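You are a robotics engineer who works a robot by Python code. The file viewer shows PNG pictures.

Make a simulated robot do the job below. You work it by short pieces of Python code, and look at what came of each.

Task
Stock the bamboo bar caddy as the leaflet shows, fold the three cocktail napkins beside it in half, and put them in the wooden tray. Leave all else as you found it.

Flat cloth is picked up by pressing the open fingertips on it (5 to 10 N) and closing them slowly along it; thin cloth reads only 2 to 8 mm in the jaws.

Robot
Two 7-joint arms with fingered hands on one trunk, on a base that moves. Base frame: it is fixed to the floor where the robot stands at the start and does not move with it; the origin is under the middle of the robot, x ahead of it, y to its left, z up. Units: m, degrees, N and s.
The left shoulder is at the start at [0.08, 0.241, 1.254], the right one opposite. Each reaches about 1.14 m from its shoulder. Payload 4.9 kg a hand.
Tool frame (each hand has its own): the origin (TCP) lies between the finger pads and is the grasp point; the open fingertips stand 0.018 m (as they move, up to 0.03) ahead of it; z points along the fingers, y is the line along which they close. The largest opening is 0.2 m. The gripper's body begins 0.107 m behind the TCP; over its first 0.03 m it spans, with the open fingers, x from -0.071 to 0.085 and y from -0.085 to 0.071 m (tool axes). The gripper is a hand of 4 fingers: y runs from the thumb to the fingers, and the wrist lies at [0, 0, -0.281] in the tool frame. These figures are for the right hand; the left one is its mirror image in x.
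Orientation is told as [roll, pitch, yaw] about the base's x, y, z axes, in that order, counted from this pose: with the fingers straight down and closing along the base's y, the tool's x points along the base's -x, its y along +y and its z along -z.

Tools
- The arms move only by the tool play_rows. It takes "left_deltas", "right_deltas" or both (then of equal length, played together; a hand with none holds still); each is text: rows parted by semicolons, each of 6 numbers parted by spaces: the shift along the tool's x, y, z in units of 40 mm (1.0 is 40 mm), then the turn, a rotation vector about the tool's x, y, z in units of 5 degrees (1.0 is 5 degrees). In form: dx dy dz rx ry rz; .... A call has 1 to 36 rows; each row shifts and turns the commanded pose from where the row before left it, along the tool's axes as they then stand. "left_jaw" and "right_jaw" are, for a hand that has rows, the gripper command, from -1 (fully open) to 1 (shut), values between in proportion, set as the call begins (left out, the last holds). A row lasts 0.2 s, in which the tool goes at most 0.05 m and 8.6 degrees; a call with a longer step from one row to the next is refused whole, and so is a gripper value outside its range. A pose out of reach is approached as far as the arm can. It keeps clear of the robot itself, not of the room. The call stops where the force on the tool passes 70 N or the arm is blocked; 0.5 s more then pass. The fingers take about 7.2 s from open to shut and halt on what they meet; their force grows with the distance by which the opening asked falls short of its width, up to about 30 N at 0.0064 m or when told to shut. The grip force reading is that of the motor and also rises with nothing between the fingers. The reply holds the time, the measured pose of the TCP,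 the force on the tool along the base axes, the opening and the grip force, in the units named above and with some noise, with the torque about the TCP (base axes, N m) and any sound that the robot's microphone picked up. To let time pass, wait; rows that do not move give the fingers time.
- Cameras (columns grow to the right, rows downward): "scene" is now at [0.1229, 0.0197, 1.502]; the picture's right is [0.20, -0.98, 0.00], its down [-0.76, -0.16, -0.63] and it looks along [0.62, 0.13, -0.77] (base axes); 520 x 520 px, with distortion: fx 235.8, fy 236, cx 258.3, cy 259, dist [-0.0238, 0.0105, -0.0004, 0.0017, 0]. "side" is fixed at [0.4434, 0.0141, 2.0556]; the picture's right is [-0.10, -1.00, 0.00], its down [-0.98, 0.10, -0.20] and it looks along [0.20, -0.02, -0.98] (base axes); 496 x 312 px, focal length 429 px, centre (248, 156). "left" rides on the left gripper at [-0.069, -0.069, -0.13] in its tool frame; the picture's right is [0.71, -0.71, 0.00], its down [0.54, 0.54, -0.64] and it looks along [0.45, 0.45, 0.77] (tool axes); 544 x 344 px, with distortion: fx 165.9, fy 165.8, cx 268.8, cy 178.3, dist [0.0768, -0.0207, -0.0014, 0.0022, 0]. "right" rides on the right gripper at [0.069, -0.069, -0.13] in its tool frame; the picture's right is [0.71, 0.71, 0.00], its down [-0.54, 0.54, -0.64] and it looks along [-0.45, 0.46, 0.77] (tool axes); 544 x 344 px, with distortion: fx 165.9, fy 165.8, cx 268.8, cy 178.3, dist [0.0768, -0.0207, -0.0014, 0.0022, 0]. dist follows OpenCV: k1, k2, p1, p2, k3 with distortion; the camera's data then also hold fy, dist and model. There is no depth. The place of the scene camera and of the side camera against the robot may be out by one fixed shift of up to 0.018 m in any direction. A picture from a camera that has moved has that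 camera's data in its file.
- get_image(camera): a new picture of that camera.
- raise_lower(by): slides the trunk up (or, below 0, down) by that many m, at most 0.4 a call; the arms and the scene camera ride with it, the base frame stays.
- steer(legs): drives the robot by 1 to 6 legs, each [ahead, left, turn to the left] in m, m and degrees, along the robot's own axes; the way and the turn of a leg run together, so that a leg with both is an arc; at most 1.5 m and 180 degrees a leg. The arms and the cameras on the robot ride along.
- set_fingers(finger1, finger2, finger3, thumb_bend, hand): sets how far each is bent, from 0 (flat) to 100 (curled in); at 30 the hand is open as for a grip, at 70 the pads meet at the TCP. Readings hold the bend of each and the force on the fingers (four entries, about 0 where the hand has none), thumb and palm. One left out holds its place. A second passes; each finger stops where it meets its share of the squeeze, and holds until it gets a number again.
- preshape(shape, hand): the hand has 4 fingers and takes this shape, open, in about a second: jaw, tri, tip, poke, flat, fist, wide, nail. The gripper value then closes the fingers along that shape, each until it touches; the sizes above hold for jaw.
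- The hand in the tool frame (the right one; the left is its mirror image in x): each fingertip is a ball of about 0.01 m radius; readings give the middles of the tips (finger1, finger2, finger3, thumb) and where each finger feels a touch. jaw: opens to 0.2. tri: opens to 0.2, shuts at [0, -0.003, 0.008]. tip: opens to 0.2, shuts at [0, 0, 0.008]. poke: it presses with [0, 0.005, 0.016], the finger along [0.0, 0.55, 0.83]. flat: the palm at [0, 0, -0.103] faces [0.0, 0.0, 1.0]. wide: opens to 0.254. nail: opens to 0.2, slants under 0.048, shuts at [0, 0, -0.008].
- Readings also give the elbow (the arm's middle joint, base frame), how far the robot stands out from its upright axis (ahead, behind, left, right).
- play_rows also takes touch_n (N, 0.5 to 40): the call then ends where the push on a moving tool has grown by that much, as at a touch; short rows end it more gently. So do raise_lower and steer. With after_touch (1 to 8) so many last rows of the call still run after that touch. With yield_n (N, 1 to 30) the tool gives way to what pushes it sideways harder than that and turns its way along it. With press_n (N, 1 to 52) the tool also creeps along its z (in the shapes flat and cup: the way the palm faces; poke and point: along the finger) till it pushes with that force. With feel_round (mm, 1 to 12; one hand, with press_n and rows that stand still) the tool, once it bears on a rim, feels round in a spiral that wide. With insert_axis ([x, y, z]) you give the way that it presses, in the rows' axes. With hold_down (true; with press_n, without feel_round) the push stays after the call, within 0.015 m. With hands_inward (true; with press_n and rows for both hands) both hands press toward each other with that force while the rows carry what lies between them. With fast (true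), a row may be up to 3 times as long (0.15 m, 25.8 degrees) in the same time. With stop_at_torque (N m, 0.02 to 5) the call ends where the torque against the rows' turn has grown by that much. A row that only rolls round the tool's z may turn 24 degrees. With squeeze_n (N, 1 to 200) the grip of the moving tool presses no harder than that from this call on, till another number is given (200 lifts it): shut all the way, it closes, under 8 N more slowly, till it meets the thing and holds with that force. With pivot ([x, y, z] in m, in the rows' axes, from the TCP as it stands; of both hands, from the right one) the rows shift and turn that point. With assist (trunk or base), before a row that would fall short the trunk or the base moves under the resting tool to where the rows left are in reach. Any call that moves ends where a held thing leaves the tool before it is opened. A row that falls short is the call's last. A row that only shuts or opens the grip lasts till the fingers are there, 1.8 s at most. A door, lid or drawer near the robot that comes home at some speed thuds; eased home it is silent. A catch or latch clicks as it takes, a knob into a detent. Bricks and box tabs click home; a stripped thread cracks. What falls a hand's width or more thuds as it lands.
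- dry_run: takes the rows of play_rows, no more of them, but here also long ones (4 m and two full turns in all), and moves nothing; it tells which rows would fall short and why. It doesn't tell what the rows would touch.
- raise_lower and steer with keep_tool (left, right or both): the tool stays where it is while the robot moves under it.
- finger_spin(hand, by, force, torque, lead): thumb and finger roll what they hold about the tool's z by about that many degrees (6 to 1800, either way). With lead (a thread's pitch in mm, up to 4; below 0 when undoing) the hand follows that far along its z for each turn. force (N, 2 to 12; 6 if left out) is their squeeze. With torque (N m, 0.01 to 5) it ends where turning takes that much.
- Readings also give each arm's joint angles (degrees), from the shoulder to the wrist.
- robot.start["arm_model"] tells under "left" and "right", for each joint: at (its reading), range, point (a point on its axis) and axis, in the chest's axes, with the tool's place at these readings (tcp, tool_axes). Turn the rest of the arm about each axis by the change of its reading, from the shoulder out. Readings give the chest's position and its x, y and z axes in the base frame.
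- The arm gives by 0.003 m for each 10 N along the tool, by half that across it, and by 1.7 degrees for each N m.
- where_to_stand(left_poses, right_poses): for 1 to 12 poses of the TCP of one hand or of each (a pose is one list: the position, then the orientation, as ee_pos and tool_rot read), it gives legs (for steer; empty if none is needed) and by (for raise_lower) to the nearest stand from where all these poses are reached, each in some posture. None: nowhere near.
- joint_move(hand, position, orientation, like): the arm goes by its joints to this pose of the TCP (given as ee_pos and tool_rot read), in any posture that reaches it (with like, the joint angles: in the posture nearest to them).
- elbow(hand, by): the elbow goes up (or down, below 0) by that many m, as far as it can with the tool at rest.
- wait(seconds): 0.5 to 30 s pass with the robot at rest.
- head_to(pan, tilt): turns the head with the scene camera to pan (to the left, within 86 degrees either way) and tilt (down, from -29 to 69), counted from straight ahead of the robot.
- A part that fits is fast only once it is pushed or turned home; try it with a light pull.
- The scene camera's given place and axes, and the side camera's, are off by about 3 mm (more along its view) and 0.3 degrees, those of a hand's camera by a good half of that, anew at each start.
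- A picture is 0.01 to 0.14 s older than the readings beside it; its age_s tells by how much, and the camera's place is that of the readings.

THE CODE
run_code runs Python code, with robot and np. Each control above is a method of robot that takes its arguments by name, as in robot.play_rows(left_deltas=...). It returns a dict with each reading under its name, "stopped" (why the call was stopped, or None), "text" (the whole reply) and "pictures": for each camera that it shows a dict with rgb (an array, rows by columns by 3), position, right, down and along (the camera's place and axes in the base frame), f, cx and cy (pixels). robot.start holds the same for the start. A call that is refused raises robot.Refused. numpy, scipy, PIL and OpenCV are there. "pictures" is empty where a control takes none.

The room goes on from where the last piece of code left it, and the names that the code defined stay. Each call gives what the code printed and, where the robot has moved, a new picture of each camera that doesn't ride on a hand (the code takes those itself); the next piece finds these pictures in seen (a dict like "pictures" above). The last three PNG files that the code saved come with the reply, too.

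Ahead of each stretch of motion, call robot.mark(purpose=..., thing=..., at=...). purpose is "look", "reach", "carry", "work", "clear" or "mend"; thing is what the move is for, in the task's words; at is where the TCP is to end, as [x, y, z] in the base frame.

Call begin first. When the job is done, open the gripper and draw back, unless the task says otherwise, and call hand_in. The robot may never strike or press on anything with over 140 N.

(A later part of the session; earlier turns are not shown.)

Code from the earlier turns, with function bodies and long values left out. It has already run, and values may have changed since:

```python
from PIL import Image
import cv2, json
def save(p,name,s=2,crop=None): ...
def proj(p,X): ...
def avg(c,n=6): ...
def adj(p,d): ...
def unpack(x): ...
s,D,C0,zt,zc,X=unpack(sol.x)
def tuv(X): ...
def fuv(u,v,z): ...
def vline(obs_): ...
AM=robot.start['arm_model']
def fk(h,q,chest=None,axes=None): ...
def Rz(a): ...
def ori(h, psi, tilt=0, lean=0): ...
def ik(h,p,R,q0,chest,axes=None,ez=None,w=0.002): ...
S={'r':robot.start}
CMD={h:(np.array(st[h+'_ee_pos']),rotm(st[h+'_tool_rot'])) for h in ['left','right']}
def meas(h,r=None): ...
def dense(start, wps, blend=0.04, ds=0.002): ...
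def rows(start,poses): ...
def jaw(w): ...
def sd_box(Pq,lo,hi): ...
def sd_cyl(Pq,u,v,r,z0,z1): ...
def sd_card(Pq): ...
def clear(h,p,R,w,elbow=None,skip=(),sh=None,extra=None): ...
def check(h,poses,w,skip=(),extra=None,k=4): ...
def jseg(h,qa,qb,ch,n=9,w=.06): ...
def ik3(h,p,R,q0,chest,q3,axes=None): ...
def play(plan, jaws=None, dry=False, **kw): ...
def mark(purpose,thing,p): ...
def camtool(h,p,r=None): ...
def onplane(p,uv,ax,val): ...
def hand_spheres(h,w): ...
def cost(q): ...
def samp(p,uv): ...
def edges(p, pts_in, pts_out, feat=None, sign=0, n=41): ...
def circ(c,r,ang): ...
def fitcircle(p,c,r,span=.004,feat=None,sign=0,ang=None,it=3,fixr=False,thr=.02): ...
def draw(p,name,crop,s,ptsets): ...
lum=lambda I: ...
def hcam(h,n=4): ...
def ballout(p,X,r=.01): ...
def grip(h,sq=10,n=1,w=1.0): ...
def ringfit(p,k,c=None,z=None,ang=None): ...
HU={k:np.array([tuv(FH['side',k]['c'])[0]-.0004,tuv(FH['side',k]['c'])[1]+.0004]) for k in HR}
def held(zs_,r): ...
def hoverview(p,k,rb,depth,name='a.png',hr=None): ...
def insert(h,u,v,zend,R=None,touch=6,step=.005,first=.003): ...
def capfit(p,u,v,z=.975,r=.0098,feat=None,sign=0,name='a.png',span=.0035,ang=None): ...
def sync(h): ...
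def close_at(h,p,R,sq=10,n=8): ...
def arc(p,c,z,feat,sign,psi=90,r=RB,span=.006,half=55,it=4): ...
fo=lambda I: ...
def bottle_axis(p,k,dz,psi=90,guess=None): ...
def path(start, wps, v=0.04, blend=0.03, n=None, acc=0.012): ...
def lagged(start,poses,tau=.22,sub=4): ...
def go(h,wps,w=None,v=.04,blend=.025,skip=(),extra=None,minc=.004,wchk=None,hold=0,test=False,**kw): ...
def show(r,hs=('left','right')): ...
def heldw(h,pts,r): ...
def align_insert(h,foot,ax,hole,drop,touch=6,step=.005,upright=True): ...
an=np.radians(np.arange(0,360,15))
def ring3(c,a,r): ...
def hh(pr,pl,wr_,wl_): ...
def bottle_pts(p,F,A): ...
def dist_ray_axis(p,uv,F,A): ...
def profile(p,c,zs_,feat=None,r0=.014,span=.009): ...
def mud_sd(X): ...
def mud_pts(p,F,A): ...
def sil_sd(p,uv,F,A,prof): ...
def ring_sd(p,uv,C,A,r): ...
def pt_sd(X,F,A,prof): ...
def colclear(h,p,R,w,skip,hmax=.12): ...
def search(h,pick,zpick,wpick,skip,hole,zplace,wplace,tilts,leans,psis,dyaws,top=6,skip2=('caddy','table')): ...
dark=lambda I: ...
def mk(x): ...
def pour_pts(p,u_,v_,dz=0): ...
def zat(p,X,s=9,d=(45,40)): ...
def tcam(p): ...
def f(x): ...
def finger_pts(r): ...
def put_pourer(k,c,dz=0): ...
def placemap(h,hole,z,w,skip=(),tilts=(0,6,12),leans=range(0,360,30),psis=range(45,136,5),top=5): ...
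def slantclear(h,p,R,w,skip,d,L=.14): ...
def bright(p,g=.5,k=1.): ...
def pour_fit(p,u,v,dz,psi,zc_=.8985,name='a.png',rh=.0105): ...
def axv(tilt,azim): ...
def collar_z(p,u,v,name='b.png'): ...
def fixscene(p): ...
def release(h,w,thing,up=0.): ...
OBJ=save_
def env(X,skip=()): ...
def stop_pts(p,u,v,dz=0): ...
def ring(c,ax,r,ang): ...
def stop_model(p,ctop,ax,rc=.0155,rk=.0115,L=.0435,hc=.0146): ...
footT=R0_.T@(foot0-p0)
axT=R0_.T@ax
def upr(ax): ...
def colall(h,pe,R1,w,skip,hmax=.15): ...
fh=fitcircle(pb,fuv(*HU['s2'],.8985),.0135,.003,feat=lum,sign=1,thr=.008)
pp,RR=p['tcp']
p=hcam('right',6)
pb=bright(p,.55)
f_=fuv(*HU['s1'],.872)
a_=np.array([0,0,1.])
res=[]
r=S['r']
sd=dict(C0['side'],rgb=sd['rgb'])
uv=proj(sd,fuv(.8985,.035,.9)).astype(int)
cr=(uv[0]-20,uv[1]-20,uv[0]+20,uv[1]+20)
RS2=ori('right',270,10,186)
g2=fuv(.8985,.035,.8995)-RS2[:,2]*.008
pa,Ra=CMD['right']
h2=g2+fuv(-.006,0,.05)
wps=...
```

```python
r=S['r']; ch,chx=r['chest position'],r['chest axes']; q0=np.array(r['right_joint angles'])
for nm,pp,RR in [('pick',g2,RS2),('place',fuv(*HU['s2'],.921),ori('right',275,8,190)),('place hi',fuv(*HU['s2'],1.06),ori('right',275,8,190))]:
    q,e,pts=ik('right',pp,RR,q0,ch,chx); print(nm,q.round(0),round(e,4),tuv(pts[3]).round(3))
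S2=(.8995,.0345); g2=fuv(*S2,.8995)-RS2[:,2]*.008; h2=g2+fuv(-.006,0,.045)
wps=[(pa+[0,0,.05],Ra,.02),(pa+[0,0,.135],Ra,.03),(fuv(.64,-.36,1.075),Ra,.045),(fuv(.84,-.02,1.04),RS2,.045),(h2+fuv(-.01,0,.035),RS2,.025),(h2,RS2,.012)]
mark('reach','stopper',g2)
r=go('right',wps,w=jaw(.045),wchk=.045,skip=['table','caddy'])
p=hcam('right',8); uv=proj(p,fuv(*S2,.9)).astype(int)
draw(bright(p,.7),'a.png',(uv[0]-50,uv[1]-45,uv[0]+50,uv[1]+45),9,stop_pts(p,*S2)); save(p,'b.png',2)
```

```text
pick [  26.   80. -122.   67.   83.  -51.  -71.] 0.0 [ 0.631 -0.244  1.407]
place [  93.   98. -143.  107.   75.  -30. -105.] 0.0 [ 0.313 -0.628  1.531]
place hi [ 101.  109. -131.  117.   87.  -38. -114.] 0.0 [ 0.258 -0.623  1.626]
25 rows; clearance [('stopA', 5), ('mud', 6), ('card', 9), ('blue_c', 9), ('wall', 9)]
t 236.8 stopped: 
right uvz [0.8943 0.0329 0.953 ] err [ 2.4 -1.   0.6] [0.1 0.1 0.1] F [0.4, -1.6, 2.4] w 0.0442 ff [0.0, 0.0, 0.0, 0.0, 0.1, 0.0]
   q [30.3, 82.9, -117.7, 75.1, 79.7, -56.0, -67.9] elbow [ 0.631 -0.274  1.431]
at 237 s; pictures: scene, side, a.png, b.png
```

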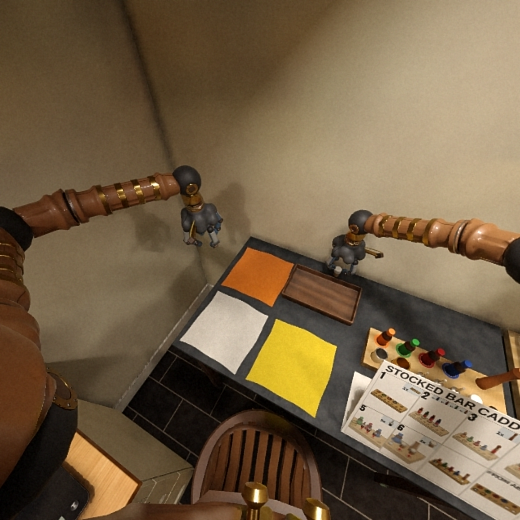

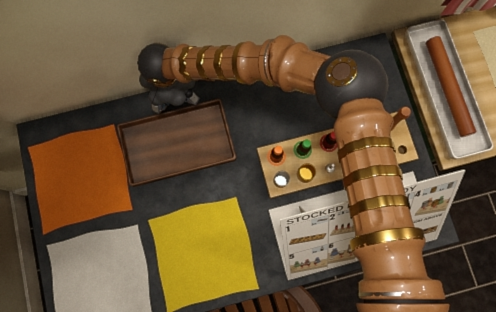

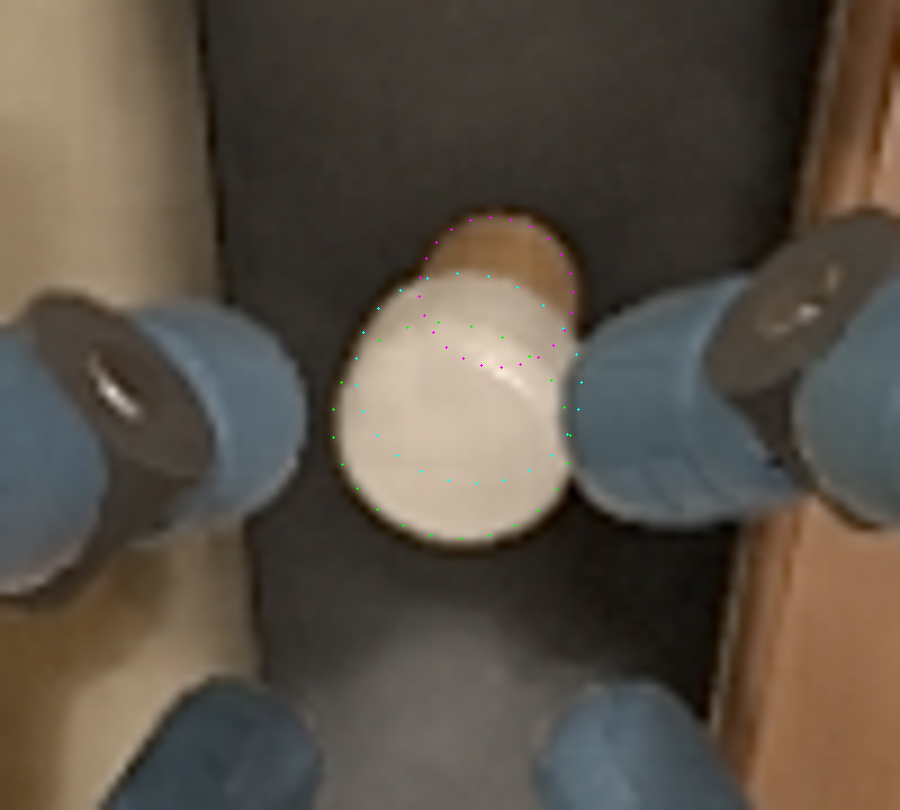

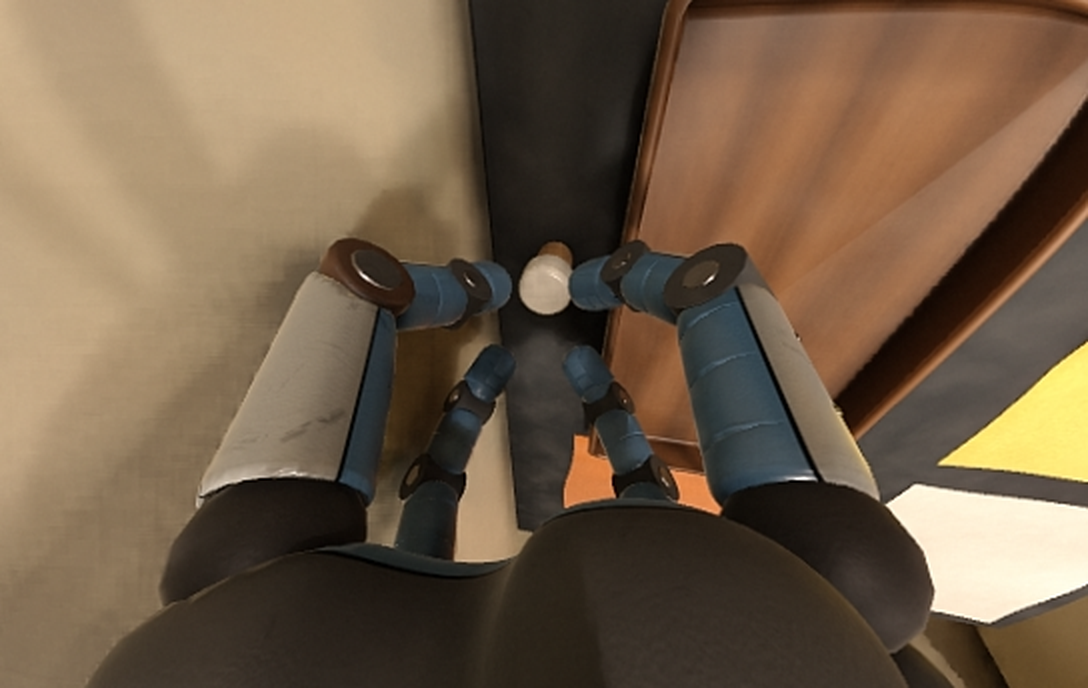

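```python
r=robot.get_image(camera='right'); print([k for k in r.keys()][:40])
if 'right_ee_pos' in r: print(tuv(r['right_ee_pos']),tuv(meas('right')[0]),tuv(CMD['right'][0]))
cp=np.array(p['position']); print(tuv(cp), tuv(p['tcp'][0]+p['tcp'][1]@np.array([.069,-.069,-.13])))
pts=[proj(p,fuv(uu,np.linspace(-.05,.15,21),.897).T) if False else proj(p,np.array([fuv(uu,vv,zz_) for vv in np.linspace(-.05,.15,41)])) for uu,zz_ in [(.858,.897),(.94,.862),(.852,.897)]]
draw(p,'a.png',(200,20,380,260),4,pts)
```

```text
['stopped', 'text', 'taken', 'pictures']
[ 0.8716 -0.0665  1.0795] [ 0.8717 -0.0667  1.0794]
at 237 s; pictures: a.png
```

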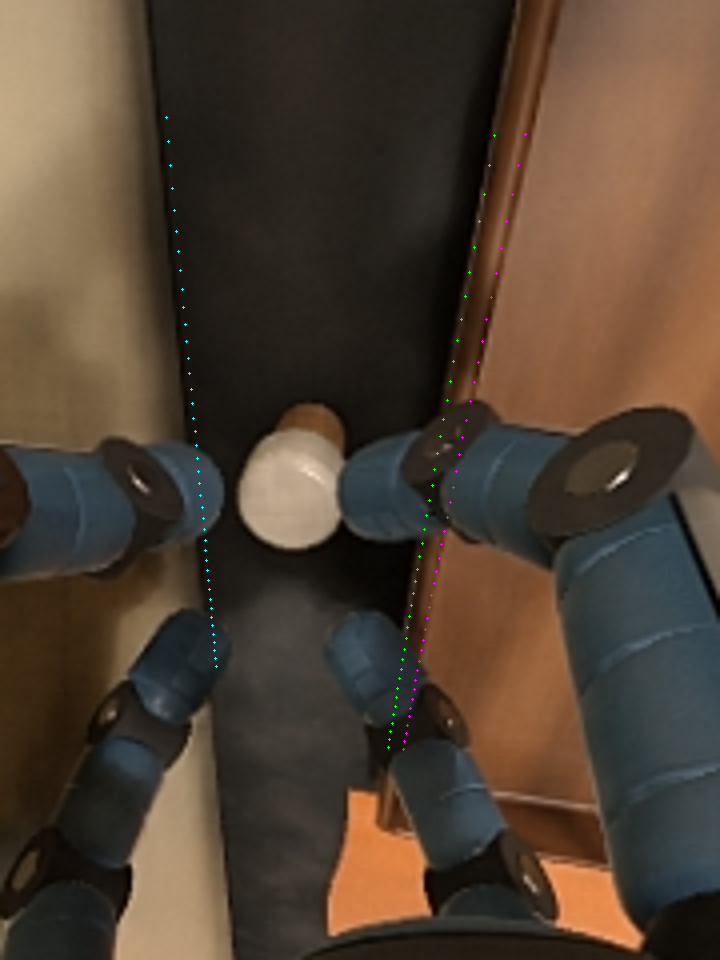

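```python
S2=(.8993,.0347); g2=fuv(*S2,.8997)-RS2[:,2]*.008
r=go('right',[(g2+[0,0,.025],RS2,.006),(g2,RS2,.005)],skip=['table','caddy','stop2'],minc=.002,touch_n=6)
if not r['stopped']:
    r=close_at('right',g2,RS2,sq=8,n=5)
p=hcam('right',8); uv=proj(p,fuv(*S2,.9)).astype(int); cr=(uv[0]-35,uv[1]-35,uv[0]+35,uv[1]+30)
tp=tuv(p['tcp'][0]+p['tips']@p['tcp'][1].T); print(tp,tp.mean(0))
draw(bright(p,.5),'a.png',cr,14,stop_model(p,fuv(*S2,.9055),axv(0,0),rc=.0163,rk=.011))
```

```text
9 rows; clearance [('wall', 4), ('tray', 5), ('orange_c', 223), ('orange', 224), ('orange_s', 226)]
t 239.1 stopped: 
right uvz [0.8969 0.0359 0.9083] err [-1.2  1.1  0.7] [ 0.4 -0.2  0.5] F [-3.1, -1.7, 2.3] w 0.0448 ff [0.1, 0.0, 0.1, 0.1, 3.8, 0.0]
   q [28.2, 79.1, -119.1, 69.9, 78.2, -53.4, -68.6] elbow [ 0.627 -0.256  1.4  ]
t 240.5 stopped: 
right uvz [0.8993 0.0337 0.9068] err [ 1.5 -0.6 -0.8] [-0.5  0.2 -0.2] F [0.4, -2.2, 1.9] w 0.0276 ff [4.6, 5.3, 4.8, 0.1, 5.0, 0.0]
   q [28.3, 78.7, -118.5, 68.7, 79.6, -53.6, -71.3] elbow [ 0.627 -0.257  1.398]
[[0.8833 0.0158 0.8954]
 [0.8841 0.0496 0.8955]
 [0.9159 0.0494 0.9013]
 [0.9166 0.0173 0.9007]] [0.9    0.033  0.8982]
at 241 s; pictures: scene, side, a.png
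```

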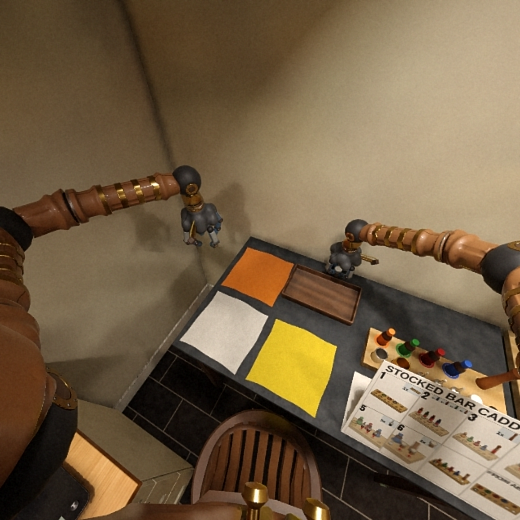

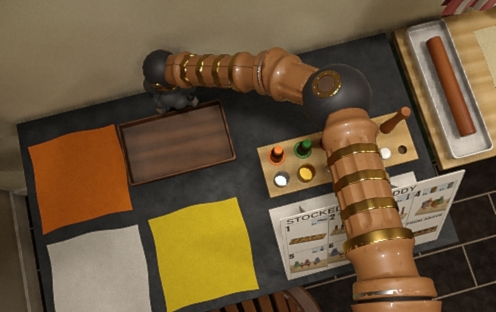

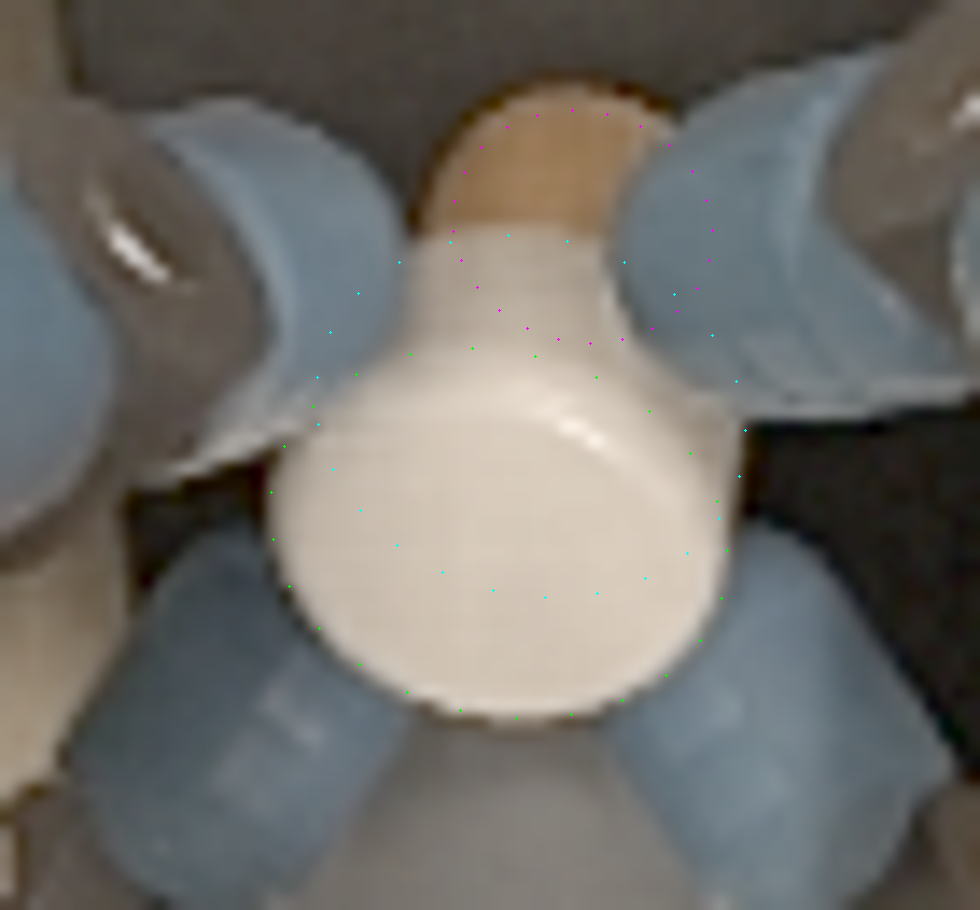

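```python
OBJ.pop('stop2',None)
sync('right'); p0,R0_=CMD['right']
ct=fuv(.8994,.0345,.9055); ft=fuv(.9012,.0336,.862); ax=(ct-ft)/np.linalg.norm(ct-ft)
draw(bright(p,.5),'a.png',cr,14,stop_model(p,ct,ax,rc=.0163,rk=.0115))
footT=R0_.T@(ft-p0); axT=R0_.T@ax; Ru=upr(ax)@R0_
ex=heldw('right',[ft+.012*ax,ft+.025*ax],.012)
res=[]
for dy in range(-2,13,2):
  for t in (0.01,1,1.5):
    for l in (range(0,360,30) if t>.5 else [0]):
        R1=upr(axv(t,l)).T@Rz(dy)@Ru; pe=fuv(*HU['s2'],.877)-R1@footT
        c=colall('right',pe,R1,.04,['table','caddy']); res.append((c[0][1],dy,t,l,c[:3]))
res.sort(key=lambda x:-x[0])
for t in (.01,1,1.5):
    for x in [x for x in res if x[2]==t][:2]: print(x)
```

```text
(6.8, 12, 0.01, 0, [('mud', 6.8), ('stopA', 7.5), ('card', 15.3)])
(6.6, 10, 0.01, 0, [('mud', 6.6), ('stopA', 8.6), ('card', 14.9)])
(9.1, 8, 1, 180, [('mud', 9.1), ('stopA', 9.3), ('card', 11.5)])
(9.0, 8, 1, 210, [('mud', 9.0), ('stopA', 9.8), ('card', 11.9)])
(10.1, 6, 1.5, 210, [('mud', 10.1), ('card', 10.2), ('stopA', 10.9)])
(9.8, 8, 1.5, 210, [('stopA', 9.8), ('mud', 10.5), ('card', 10.6)])
at 241 s; pictures: a.png
```

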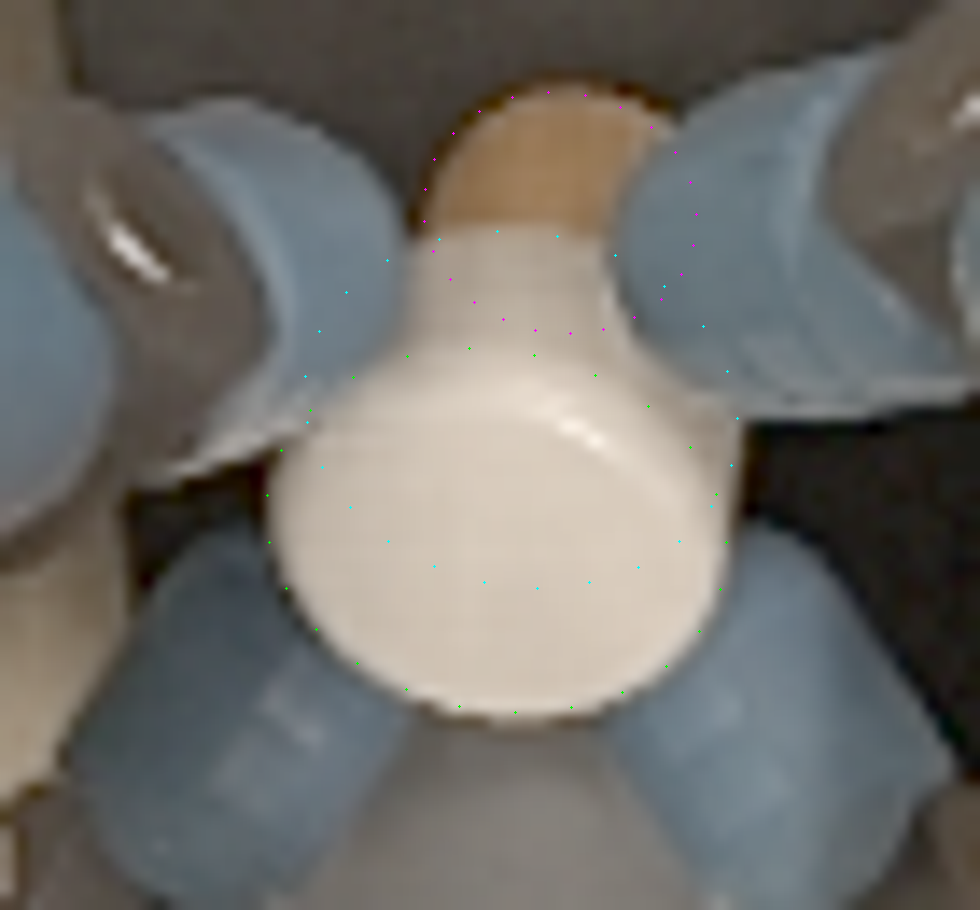

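```python
R1=upr(axv(1,195)).T@Rz(8)@Ru
ph=fuv(*HU['s2'],.8975+.014)-R1@footT
wps=[(p0+fuv(-.004,0,.03),R0_,.018),(p0+fuv(-.012,0,.085),R0_,.03),(fuv(.76,-.13,1.065),R0_,.045),(fuv(.60,-.36,1.08),R1,.045),(np.r_[ph[:2],1.075],R1,.03),(ph+[0,0,.05],R1,.02),(ph,R1,.011)]
mark('carry','stopper',ph-[0,0,.035])
r=go('right',wps,extra=ex,skip=['table'])
p=hcam('right',8); pb=bright(p,.7); pp,RR=p['tcp']
f_=pp+RR@footT; a_=RR@axT; print('foot',tuv(f_),a_)
uv=proj(p,f_).astype(int); cr=(uv[0]-35,uv[1]-30,uv[0]+35,uv[1]+45)
draw(pb,'a.png',cr,13,stop_model(p,f_+.0435*a_,a_,rc=.0163,rk=.0115)+[proj(p,circ(fuv(*HU['s2'],.8985),.013,an))]); save(p,'b.png',2)
```

```text
30 rows; clearance [('wall', 7), ('tray', 10), ('card', 12), ('caddy', 14), ('mud', 15)]
t 247.5 stopped: 
right uvz [ 0.5838 -0.5365  0.954 ] err [ 1.6 -1.6 -2.3] [ 0.2  0.1 -0.1] F [-0.5, -2.6, 1.6] w 0.0272 ff [7.6, 8.0, 6.5, 0.0, 6.7, 0.1]
   q [99.1, 97.8, -136.4, 108.7, 81.1, -35.1, -117.9] elbow [ 0.27  -0.635  1.536]
foot [ 0.5846 -0.5356  0.9092] [-0.0187 -0.0045  0.9998]
at 248 s; pictures: scene, side, a.png, b.png
```

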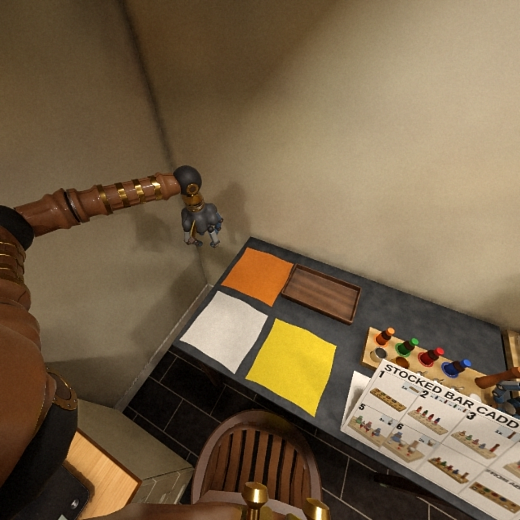

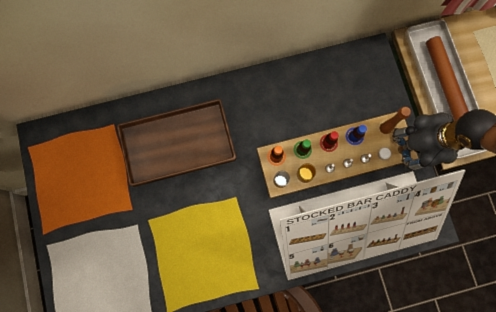

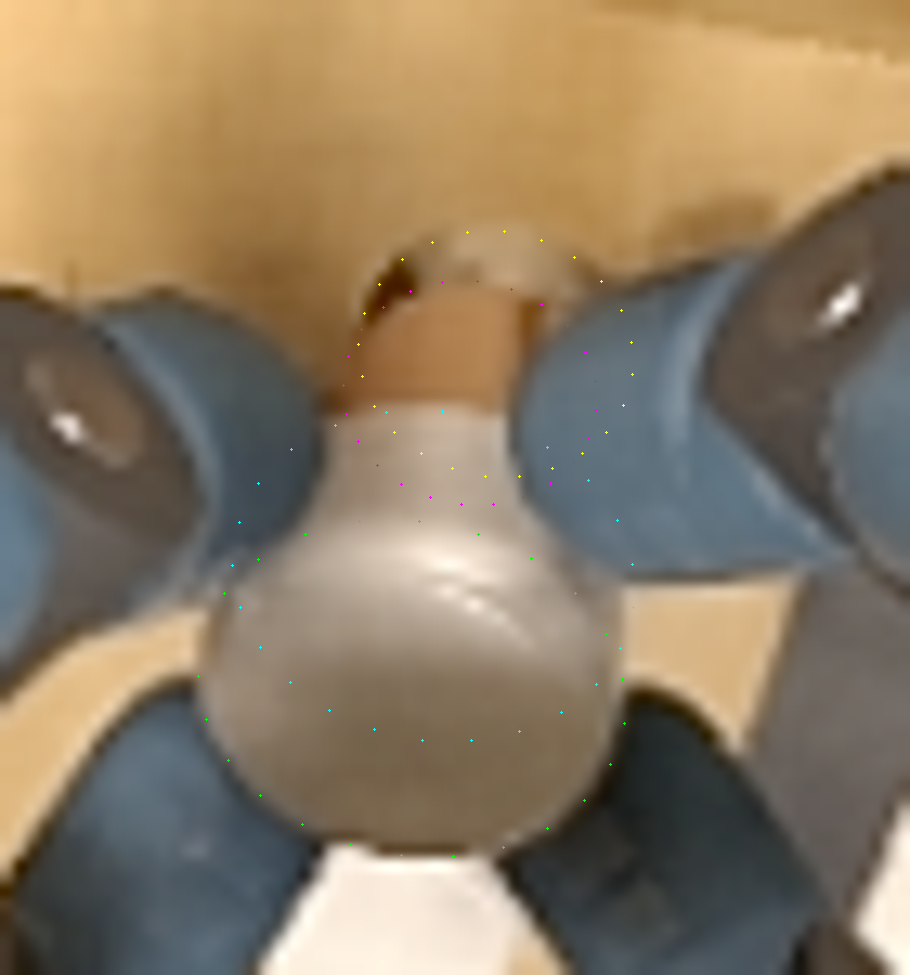

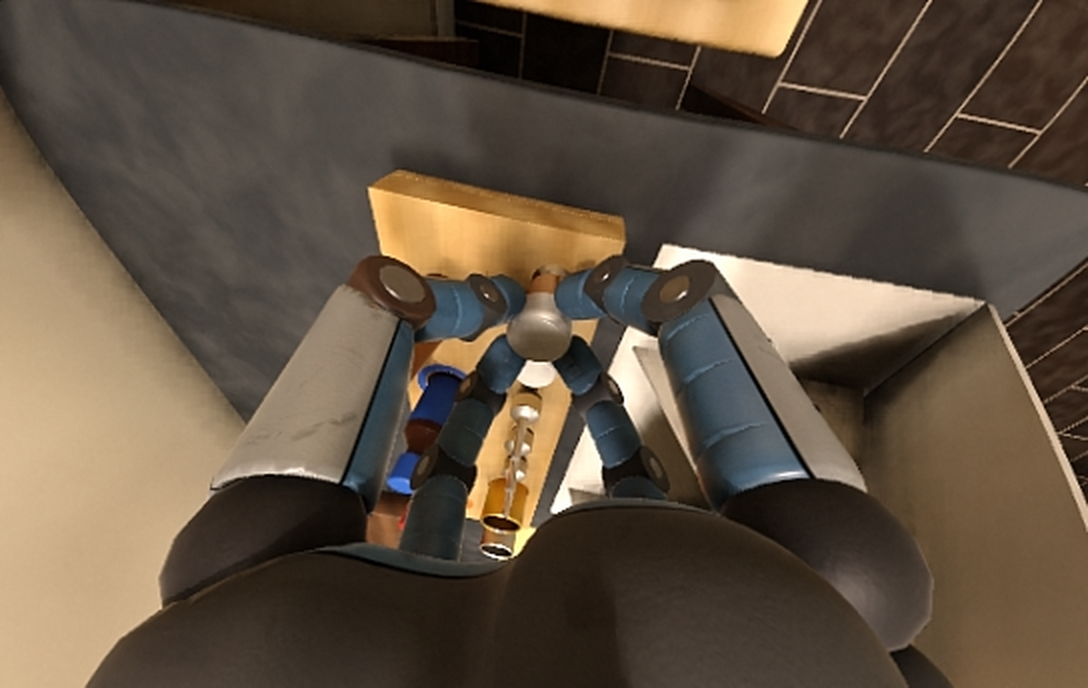

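```python
r=align_insert('right',f_,a_,(.5833,-.5339),.035,touch=5,step=.004,upright=False)
print(r['right_finger forces'])
p=hcam('right',6); pb=bright(p,.6); pp,RR=p['tcp']
f_=pp+RR@footT; a_=RR@axT; print('foot',tuv(f_),a_)
uv=proj(p,f_).astype(int); cr=(uv[0]-35,uv[1]-30,uv[0]+35,uv[1]+45)
draw(pb,'a.png',cr,13,stop_model(p,f_+.0435*a_,a_,rc=.0163,rk=.011)+[proj(p,circ(fuv(*HU['s2'],.8985),.013,an))])
```

```text
t 250.5 stopped: stopped in row 12 (right hand): the force on the tool changed by as much as was asked; the
right uvz [ 0.5824 -0.5343  0.9206] err [0. 0. 0.] [0. 0. 0.] F [-1.1, -0.4, 2.6] w 0.027 ff [10.9, 7.5, 6.3, 0.0, 6.9, 0.0]
   q [98.0, 94.1, -138.4, 105.8, 77.8, -33.9, -116.5] elbow [ 0.278 -0.634  1.51 ]
went down 0.033399999999999985 foot z 0.875774305908282
[10.9, 7.5, 6.3, 0.0, 6.9, 0.0]
foot [ 0.5831 -0.5335  0.8758] [-0.0179 -0.0029  0.9998]
at 250 s; pictures: scene, side, a.png
```

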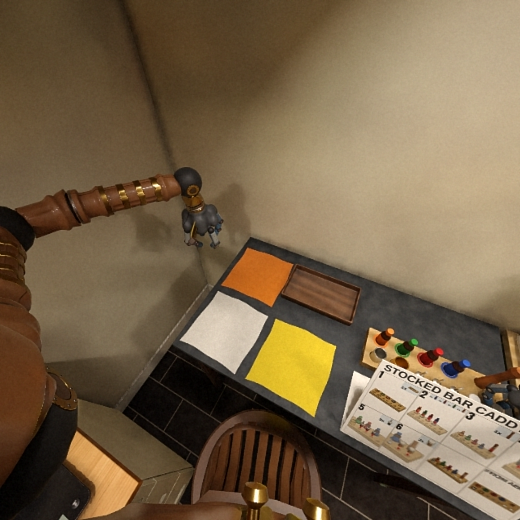

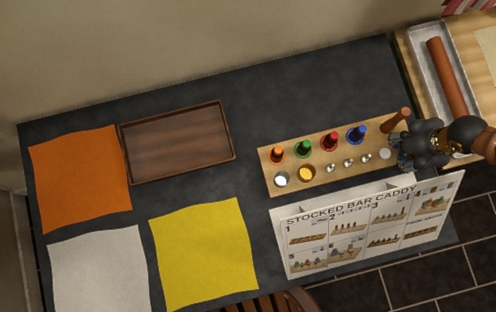

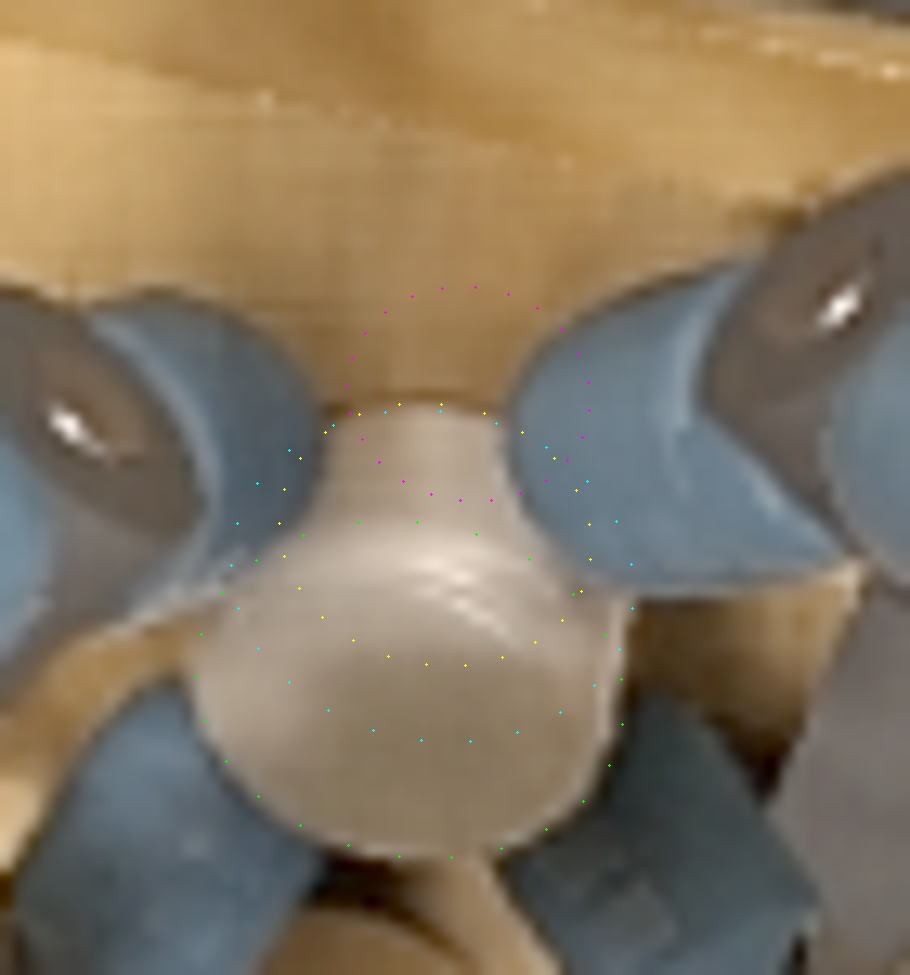

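```python
r=release('right',.042,'stopper',up=.002)
OBJ['stopB']=[.5833,-.5338,.0165,.918]
p=hcam('right',6); pb=bright(p,.6)
f_=fuv(*HU['s2'],.873); a_=np.array([0,0,1.])
uv=proj(p,f_).astype(int); cr=(uv[0]-35,uv[1]-20,uv[0]+35,uv[1]+50)
draw(pb,'a.png',cr,11,stop_model(p,f_+.0435*a_,a_,rc=.0163,rk=.011)[:2]+[proj(p,circ(fuv(*HU['s2'],.8985),.013,an))])
sd=dict(C0['side'],rgb=avg('side',10)['rgb']); sc=avg('scene',10)
save(sd,'b.png',4,(10,70,290,312)); save(sc,'c.png',4,(160,225,400,430))
```

```text
released 0.0422 [1.8, 0.0, 0.0, 0.0, 0.1, 0.0] [-1.7, -0.3, 2.8]
at 252 s; pictures: scene, side, a.png, b.png, c.png
```

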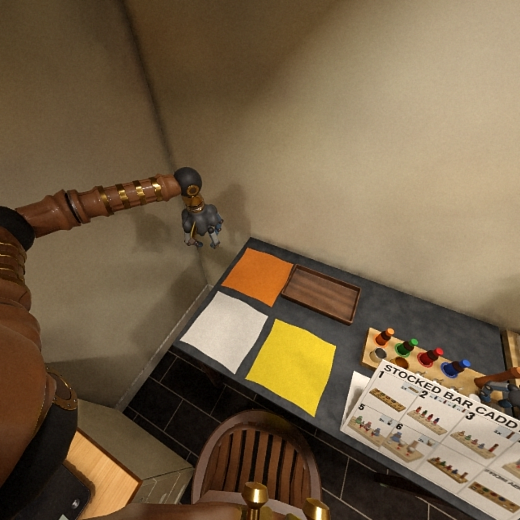

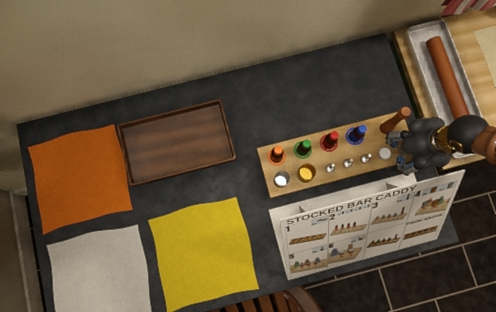

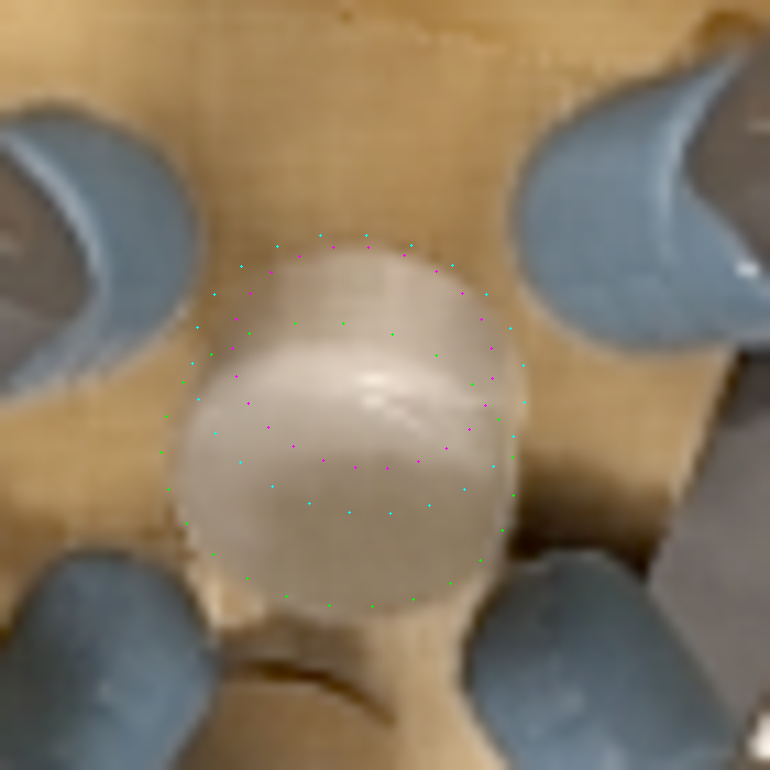

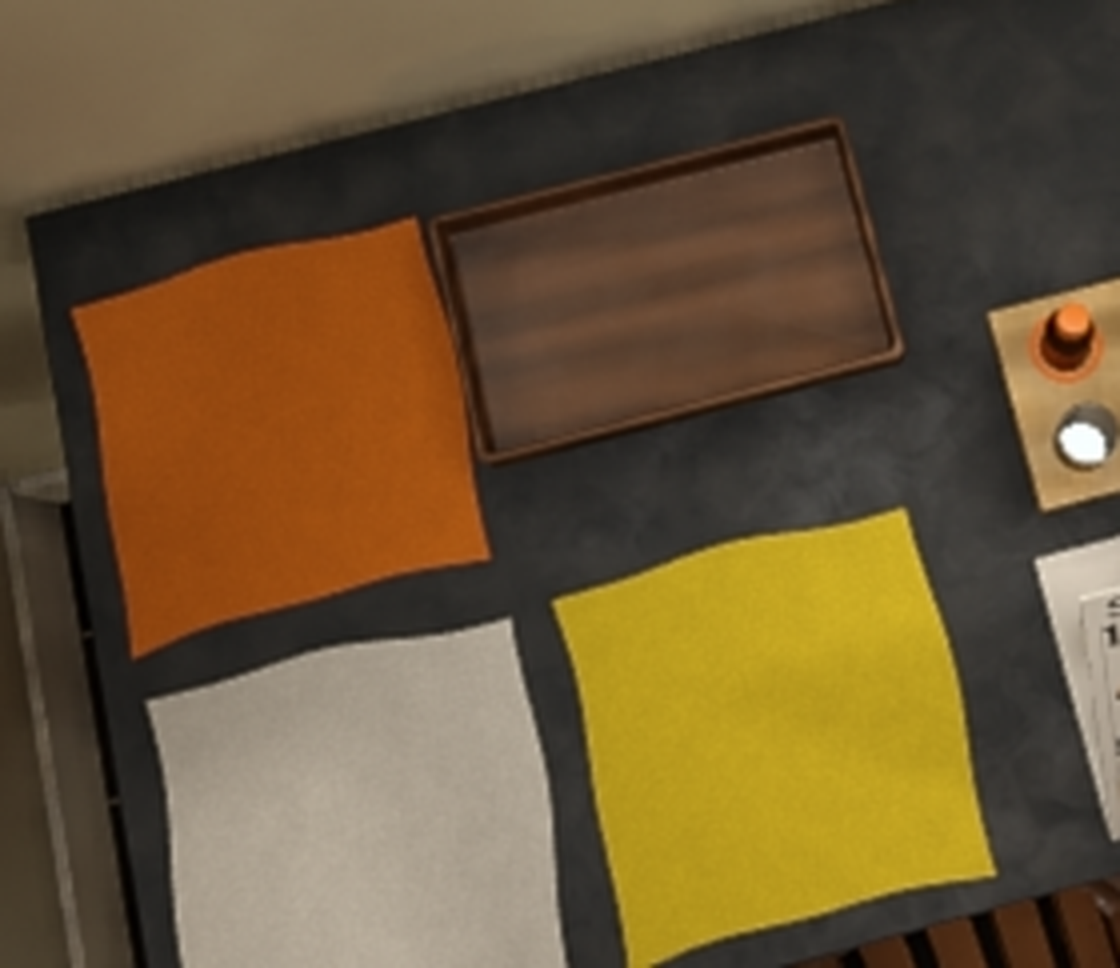

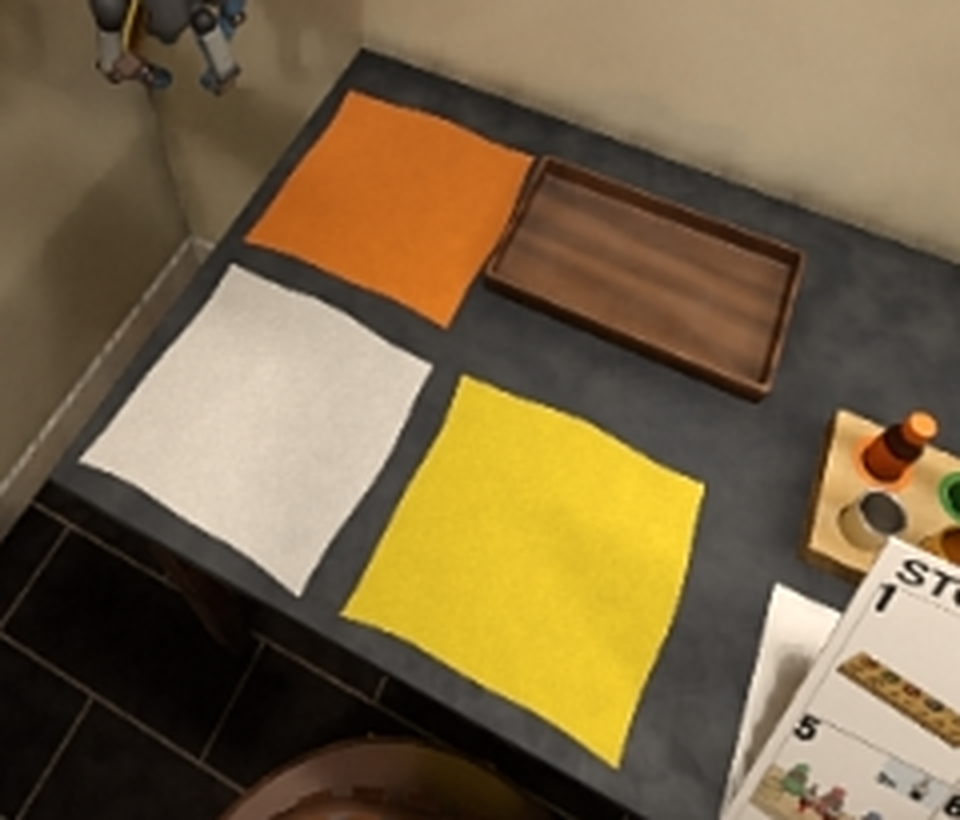

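```python
def topview(p,z=.863,u=(.28,.96),v=(-.2,.54),res=.001):
    us=np.arange(u[1],u[0],-res); vs=np.arange(v[1],v[0],-res)
    UU,VV=np.meshgrid(us,vs,indexing='ij'); X=UU[...,None]*np.array(fuv(1,0,0))+VV[...,None]*np.array(fuv(0,1,0))+np.array([0,0,z])
    m=proj(p,X.reshape(-1,3)).reshape(*UU.shape,2).astype(np.float32)
    return cv2.remap(p['rgb'],m[...,0],m[...,1],cv2.INTER_CUBIC),us,vs
def tvsave(tv,name,s=1.5,pts=()):
    im,us,vs=tv; res=us[0]-us[1]; a=cv2.resize(im,None,fx=s,fy=s,interpolation=cv2.INTER_CUBIC)
    for uu in np.arange(np.ceil(us[-1]/.05)*.05,us[0],.05):
        y=int((us[0]-uu)/res*s+s/2); cv2.line(a,(0,y),(10,y),(0,255,255),1); cv2.putText(a,'%.2f'%uu,(12,y+4),0,.4,(0,255,255),1)
        for vv in np.arange(np.ceil(vs[-1]/.05)*.05,vs[0],.05): cv2.circle(a,(int((vs[0]-vv)/res*s+s/2),y),1,(0,255,255),-1)
    for vv in np.arange(np.ceil(vs[-1]/.05)*.05,vs[0],.05):
        x=int((vs[0]-vv)/res*s+s/2); cv2.line(a,(x,0),(x,10),(0,255,255),1); cv2.putText(a,'%.2f'%vv,(x-16,24),0,.4,(0,255,255),1)
    for q in pts: cv2.circle(a,(int((vs[0]-q[1])/res*s+s/2),int((us[0]-q[0])/res*s+s/2)),3,(255,0,255),1)
    Image.fromarray(a).save(name)
def nmask(im,c):
    f=im.astype(float); R_,G_,B_=f[...,0],f[...,1],f[...,2]
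    m={'yellow':(G_>110)&(B_<.5*G_)&(G_>.72*R_),'orange':(R_>105)&(G_<.62*R_)&(B_<.27*R_),'white':(B_>105)&(B_>.75*R_)}[c]
    n,lab,st,_=cv2.connectedComponentsWithStats(cv2.morphologyEx(m.astype(np.uint8),cv2.MORPH_OPEN,np.ones((3,3))))
    return lab==1+np.argmax(st[1:,4])
def extents(tv,c,vl=(),ul=()):
    im,us,vs=tv; m=nmask(im,c); ii,jj=np.nonzero(m)
    print(c,'u %.3f-%.3f v %.3f-%.3f area %.4f'%(us[ii].min(),us[ii].max(),vs[jj].min(),vs[jj].max(),m.sum()*(us[0]-us[1])**2))
    for vv in vl:
        k=np.nonzero(m[:,np.argmin(abs(vs-vv))])[0]
        if len(k): print('  v=%.3f: u %.4f-%.4f mid %.4f'%(vv,us[k].min(),us[k].max(),us[k].mean()))
    for uu in ul:
        k=np.nonzero(m[np.argmin(abs(us-uu))])[0]
        if len(k): print('  u=%.3f: v %.4f-%.4f mid %.4f'%(uu,vs[k].min(),vs[k].max(),vs[k].mean()))
    return m
T1=topview(sd); T2=topview(sc); tvsave(T1,'a.png'); tvsave(T2,'b.png')
for T in (T1,T2):
    extents(T,'yellow',(-.03,.02,.07,.12,.16),(.4545,)); extents(T,'white',(.25,.3,.35,.4,.45),(.4545,)); extents(T,'orange',(.255,.3,.35,.4,.45),(.7425,))
```

```text
yellow u 0.329-0.587 v -0.063-0.193 area 0.0621
  v=-0.030: u 0.3310-0.5790 mid 0.4550
  v=0.020: u 0.3350-0.5830 mid 0.4590
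  v=0.070: u 0.3340-0.5870 mid 0.4605
  v=0.120: u 0.3360-0.5830 mid 0.4595
  v=0.160: u 0.3340-0.5800 mid 0.4570
  u=0.455: v -0.0620-0.1910 mid 0.0645
white u 0.346-0.587 v 0.221-0.477 area 0.0513
  v=0.250: u 0.3490-0.5760 mid 0.4625
  v=0.300: u 0.3630-0.5810 mid 0.4720
  v=0.350: u 0.3760-0.5870 mid 0.4815
  v=0.400: u 0.3890-0.5850 mid 0.4870
  v=0.450: u 0.4030-0.5830 mid 0.4930
  u=0.455: v 0.2220-0.4740 mid 0.3480
orange u 0.618-0.877 v 0.222-0.476 area 0.0613
  v=0.255: u 0.6250-0.8700 mid 0.7475
  v=0.300: u 0.6260-0.8710 mid 0.7485
  v=0.350: u 0.6250-0.8750 mid 0.7500
  v=0.400: u 0.6250-0.8710 mid 0.7480
  v=0.450: u 0.6210-0.8680 mid 0.7445
  u=0.743: v 0.2220-0.4730 mid 0.3475
yellow u 0.323-0.586 v -0.060-0.199 area 0.0636
  v=-0.030: u 0.3240-0.5760 mid 0.4500
  v=0.020: u 0.3290-0.5800 mid 0.4545
  v=0.070: u 0.3280-0.5860 mid 0.4570
  v=0.120: u 0.3300-0.5810 mid 0.4555
  v=0.160: u 0.3280-0.5780 mid 0.4530
  u=0.455: v -0.0600-0.1960 mid 0.0680
white u 0.318-0.585 v 0.226-0.490 area 0.0636
  v=0.250: u 0.3200-0.5720 mid 0.4460
  v=0.300: u 0.3270-0.5770 mid 0.4520
  v=0.350: u 0.3280-0.5840 mid 0.4560
  v=0.400: u 0.3310-0.5820 mid 0.4565
  v=0.450: u 0.3320-0.5800 mid 0.4560
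  u=0.455: v 0.2260-0.4830 mid 0.3545
orange u 0.620-0.870 v 0.224-0.480 area 0.0585
  v=0.255: u 0.6230-0.8630 mid 0.7430
  v=0.300: u 0.6280-0.8630 mid 0.7455
  v=0.350: u 0.6250-0.8690 mid 0.7470
  v=0.400: u 0.6260-0.8660 mid 0.7460
  v=0.450: u 0.6230-0.8600 mid 0.7415
  u=0.743: v 0.2260-0.4780 mid 0.3520
at 252 s; pictures: a.png, b.png
```

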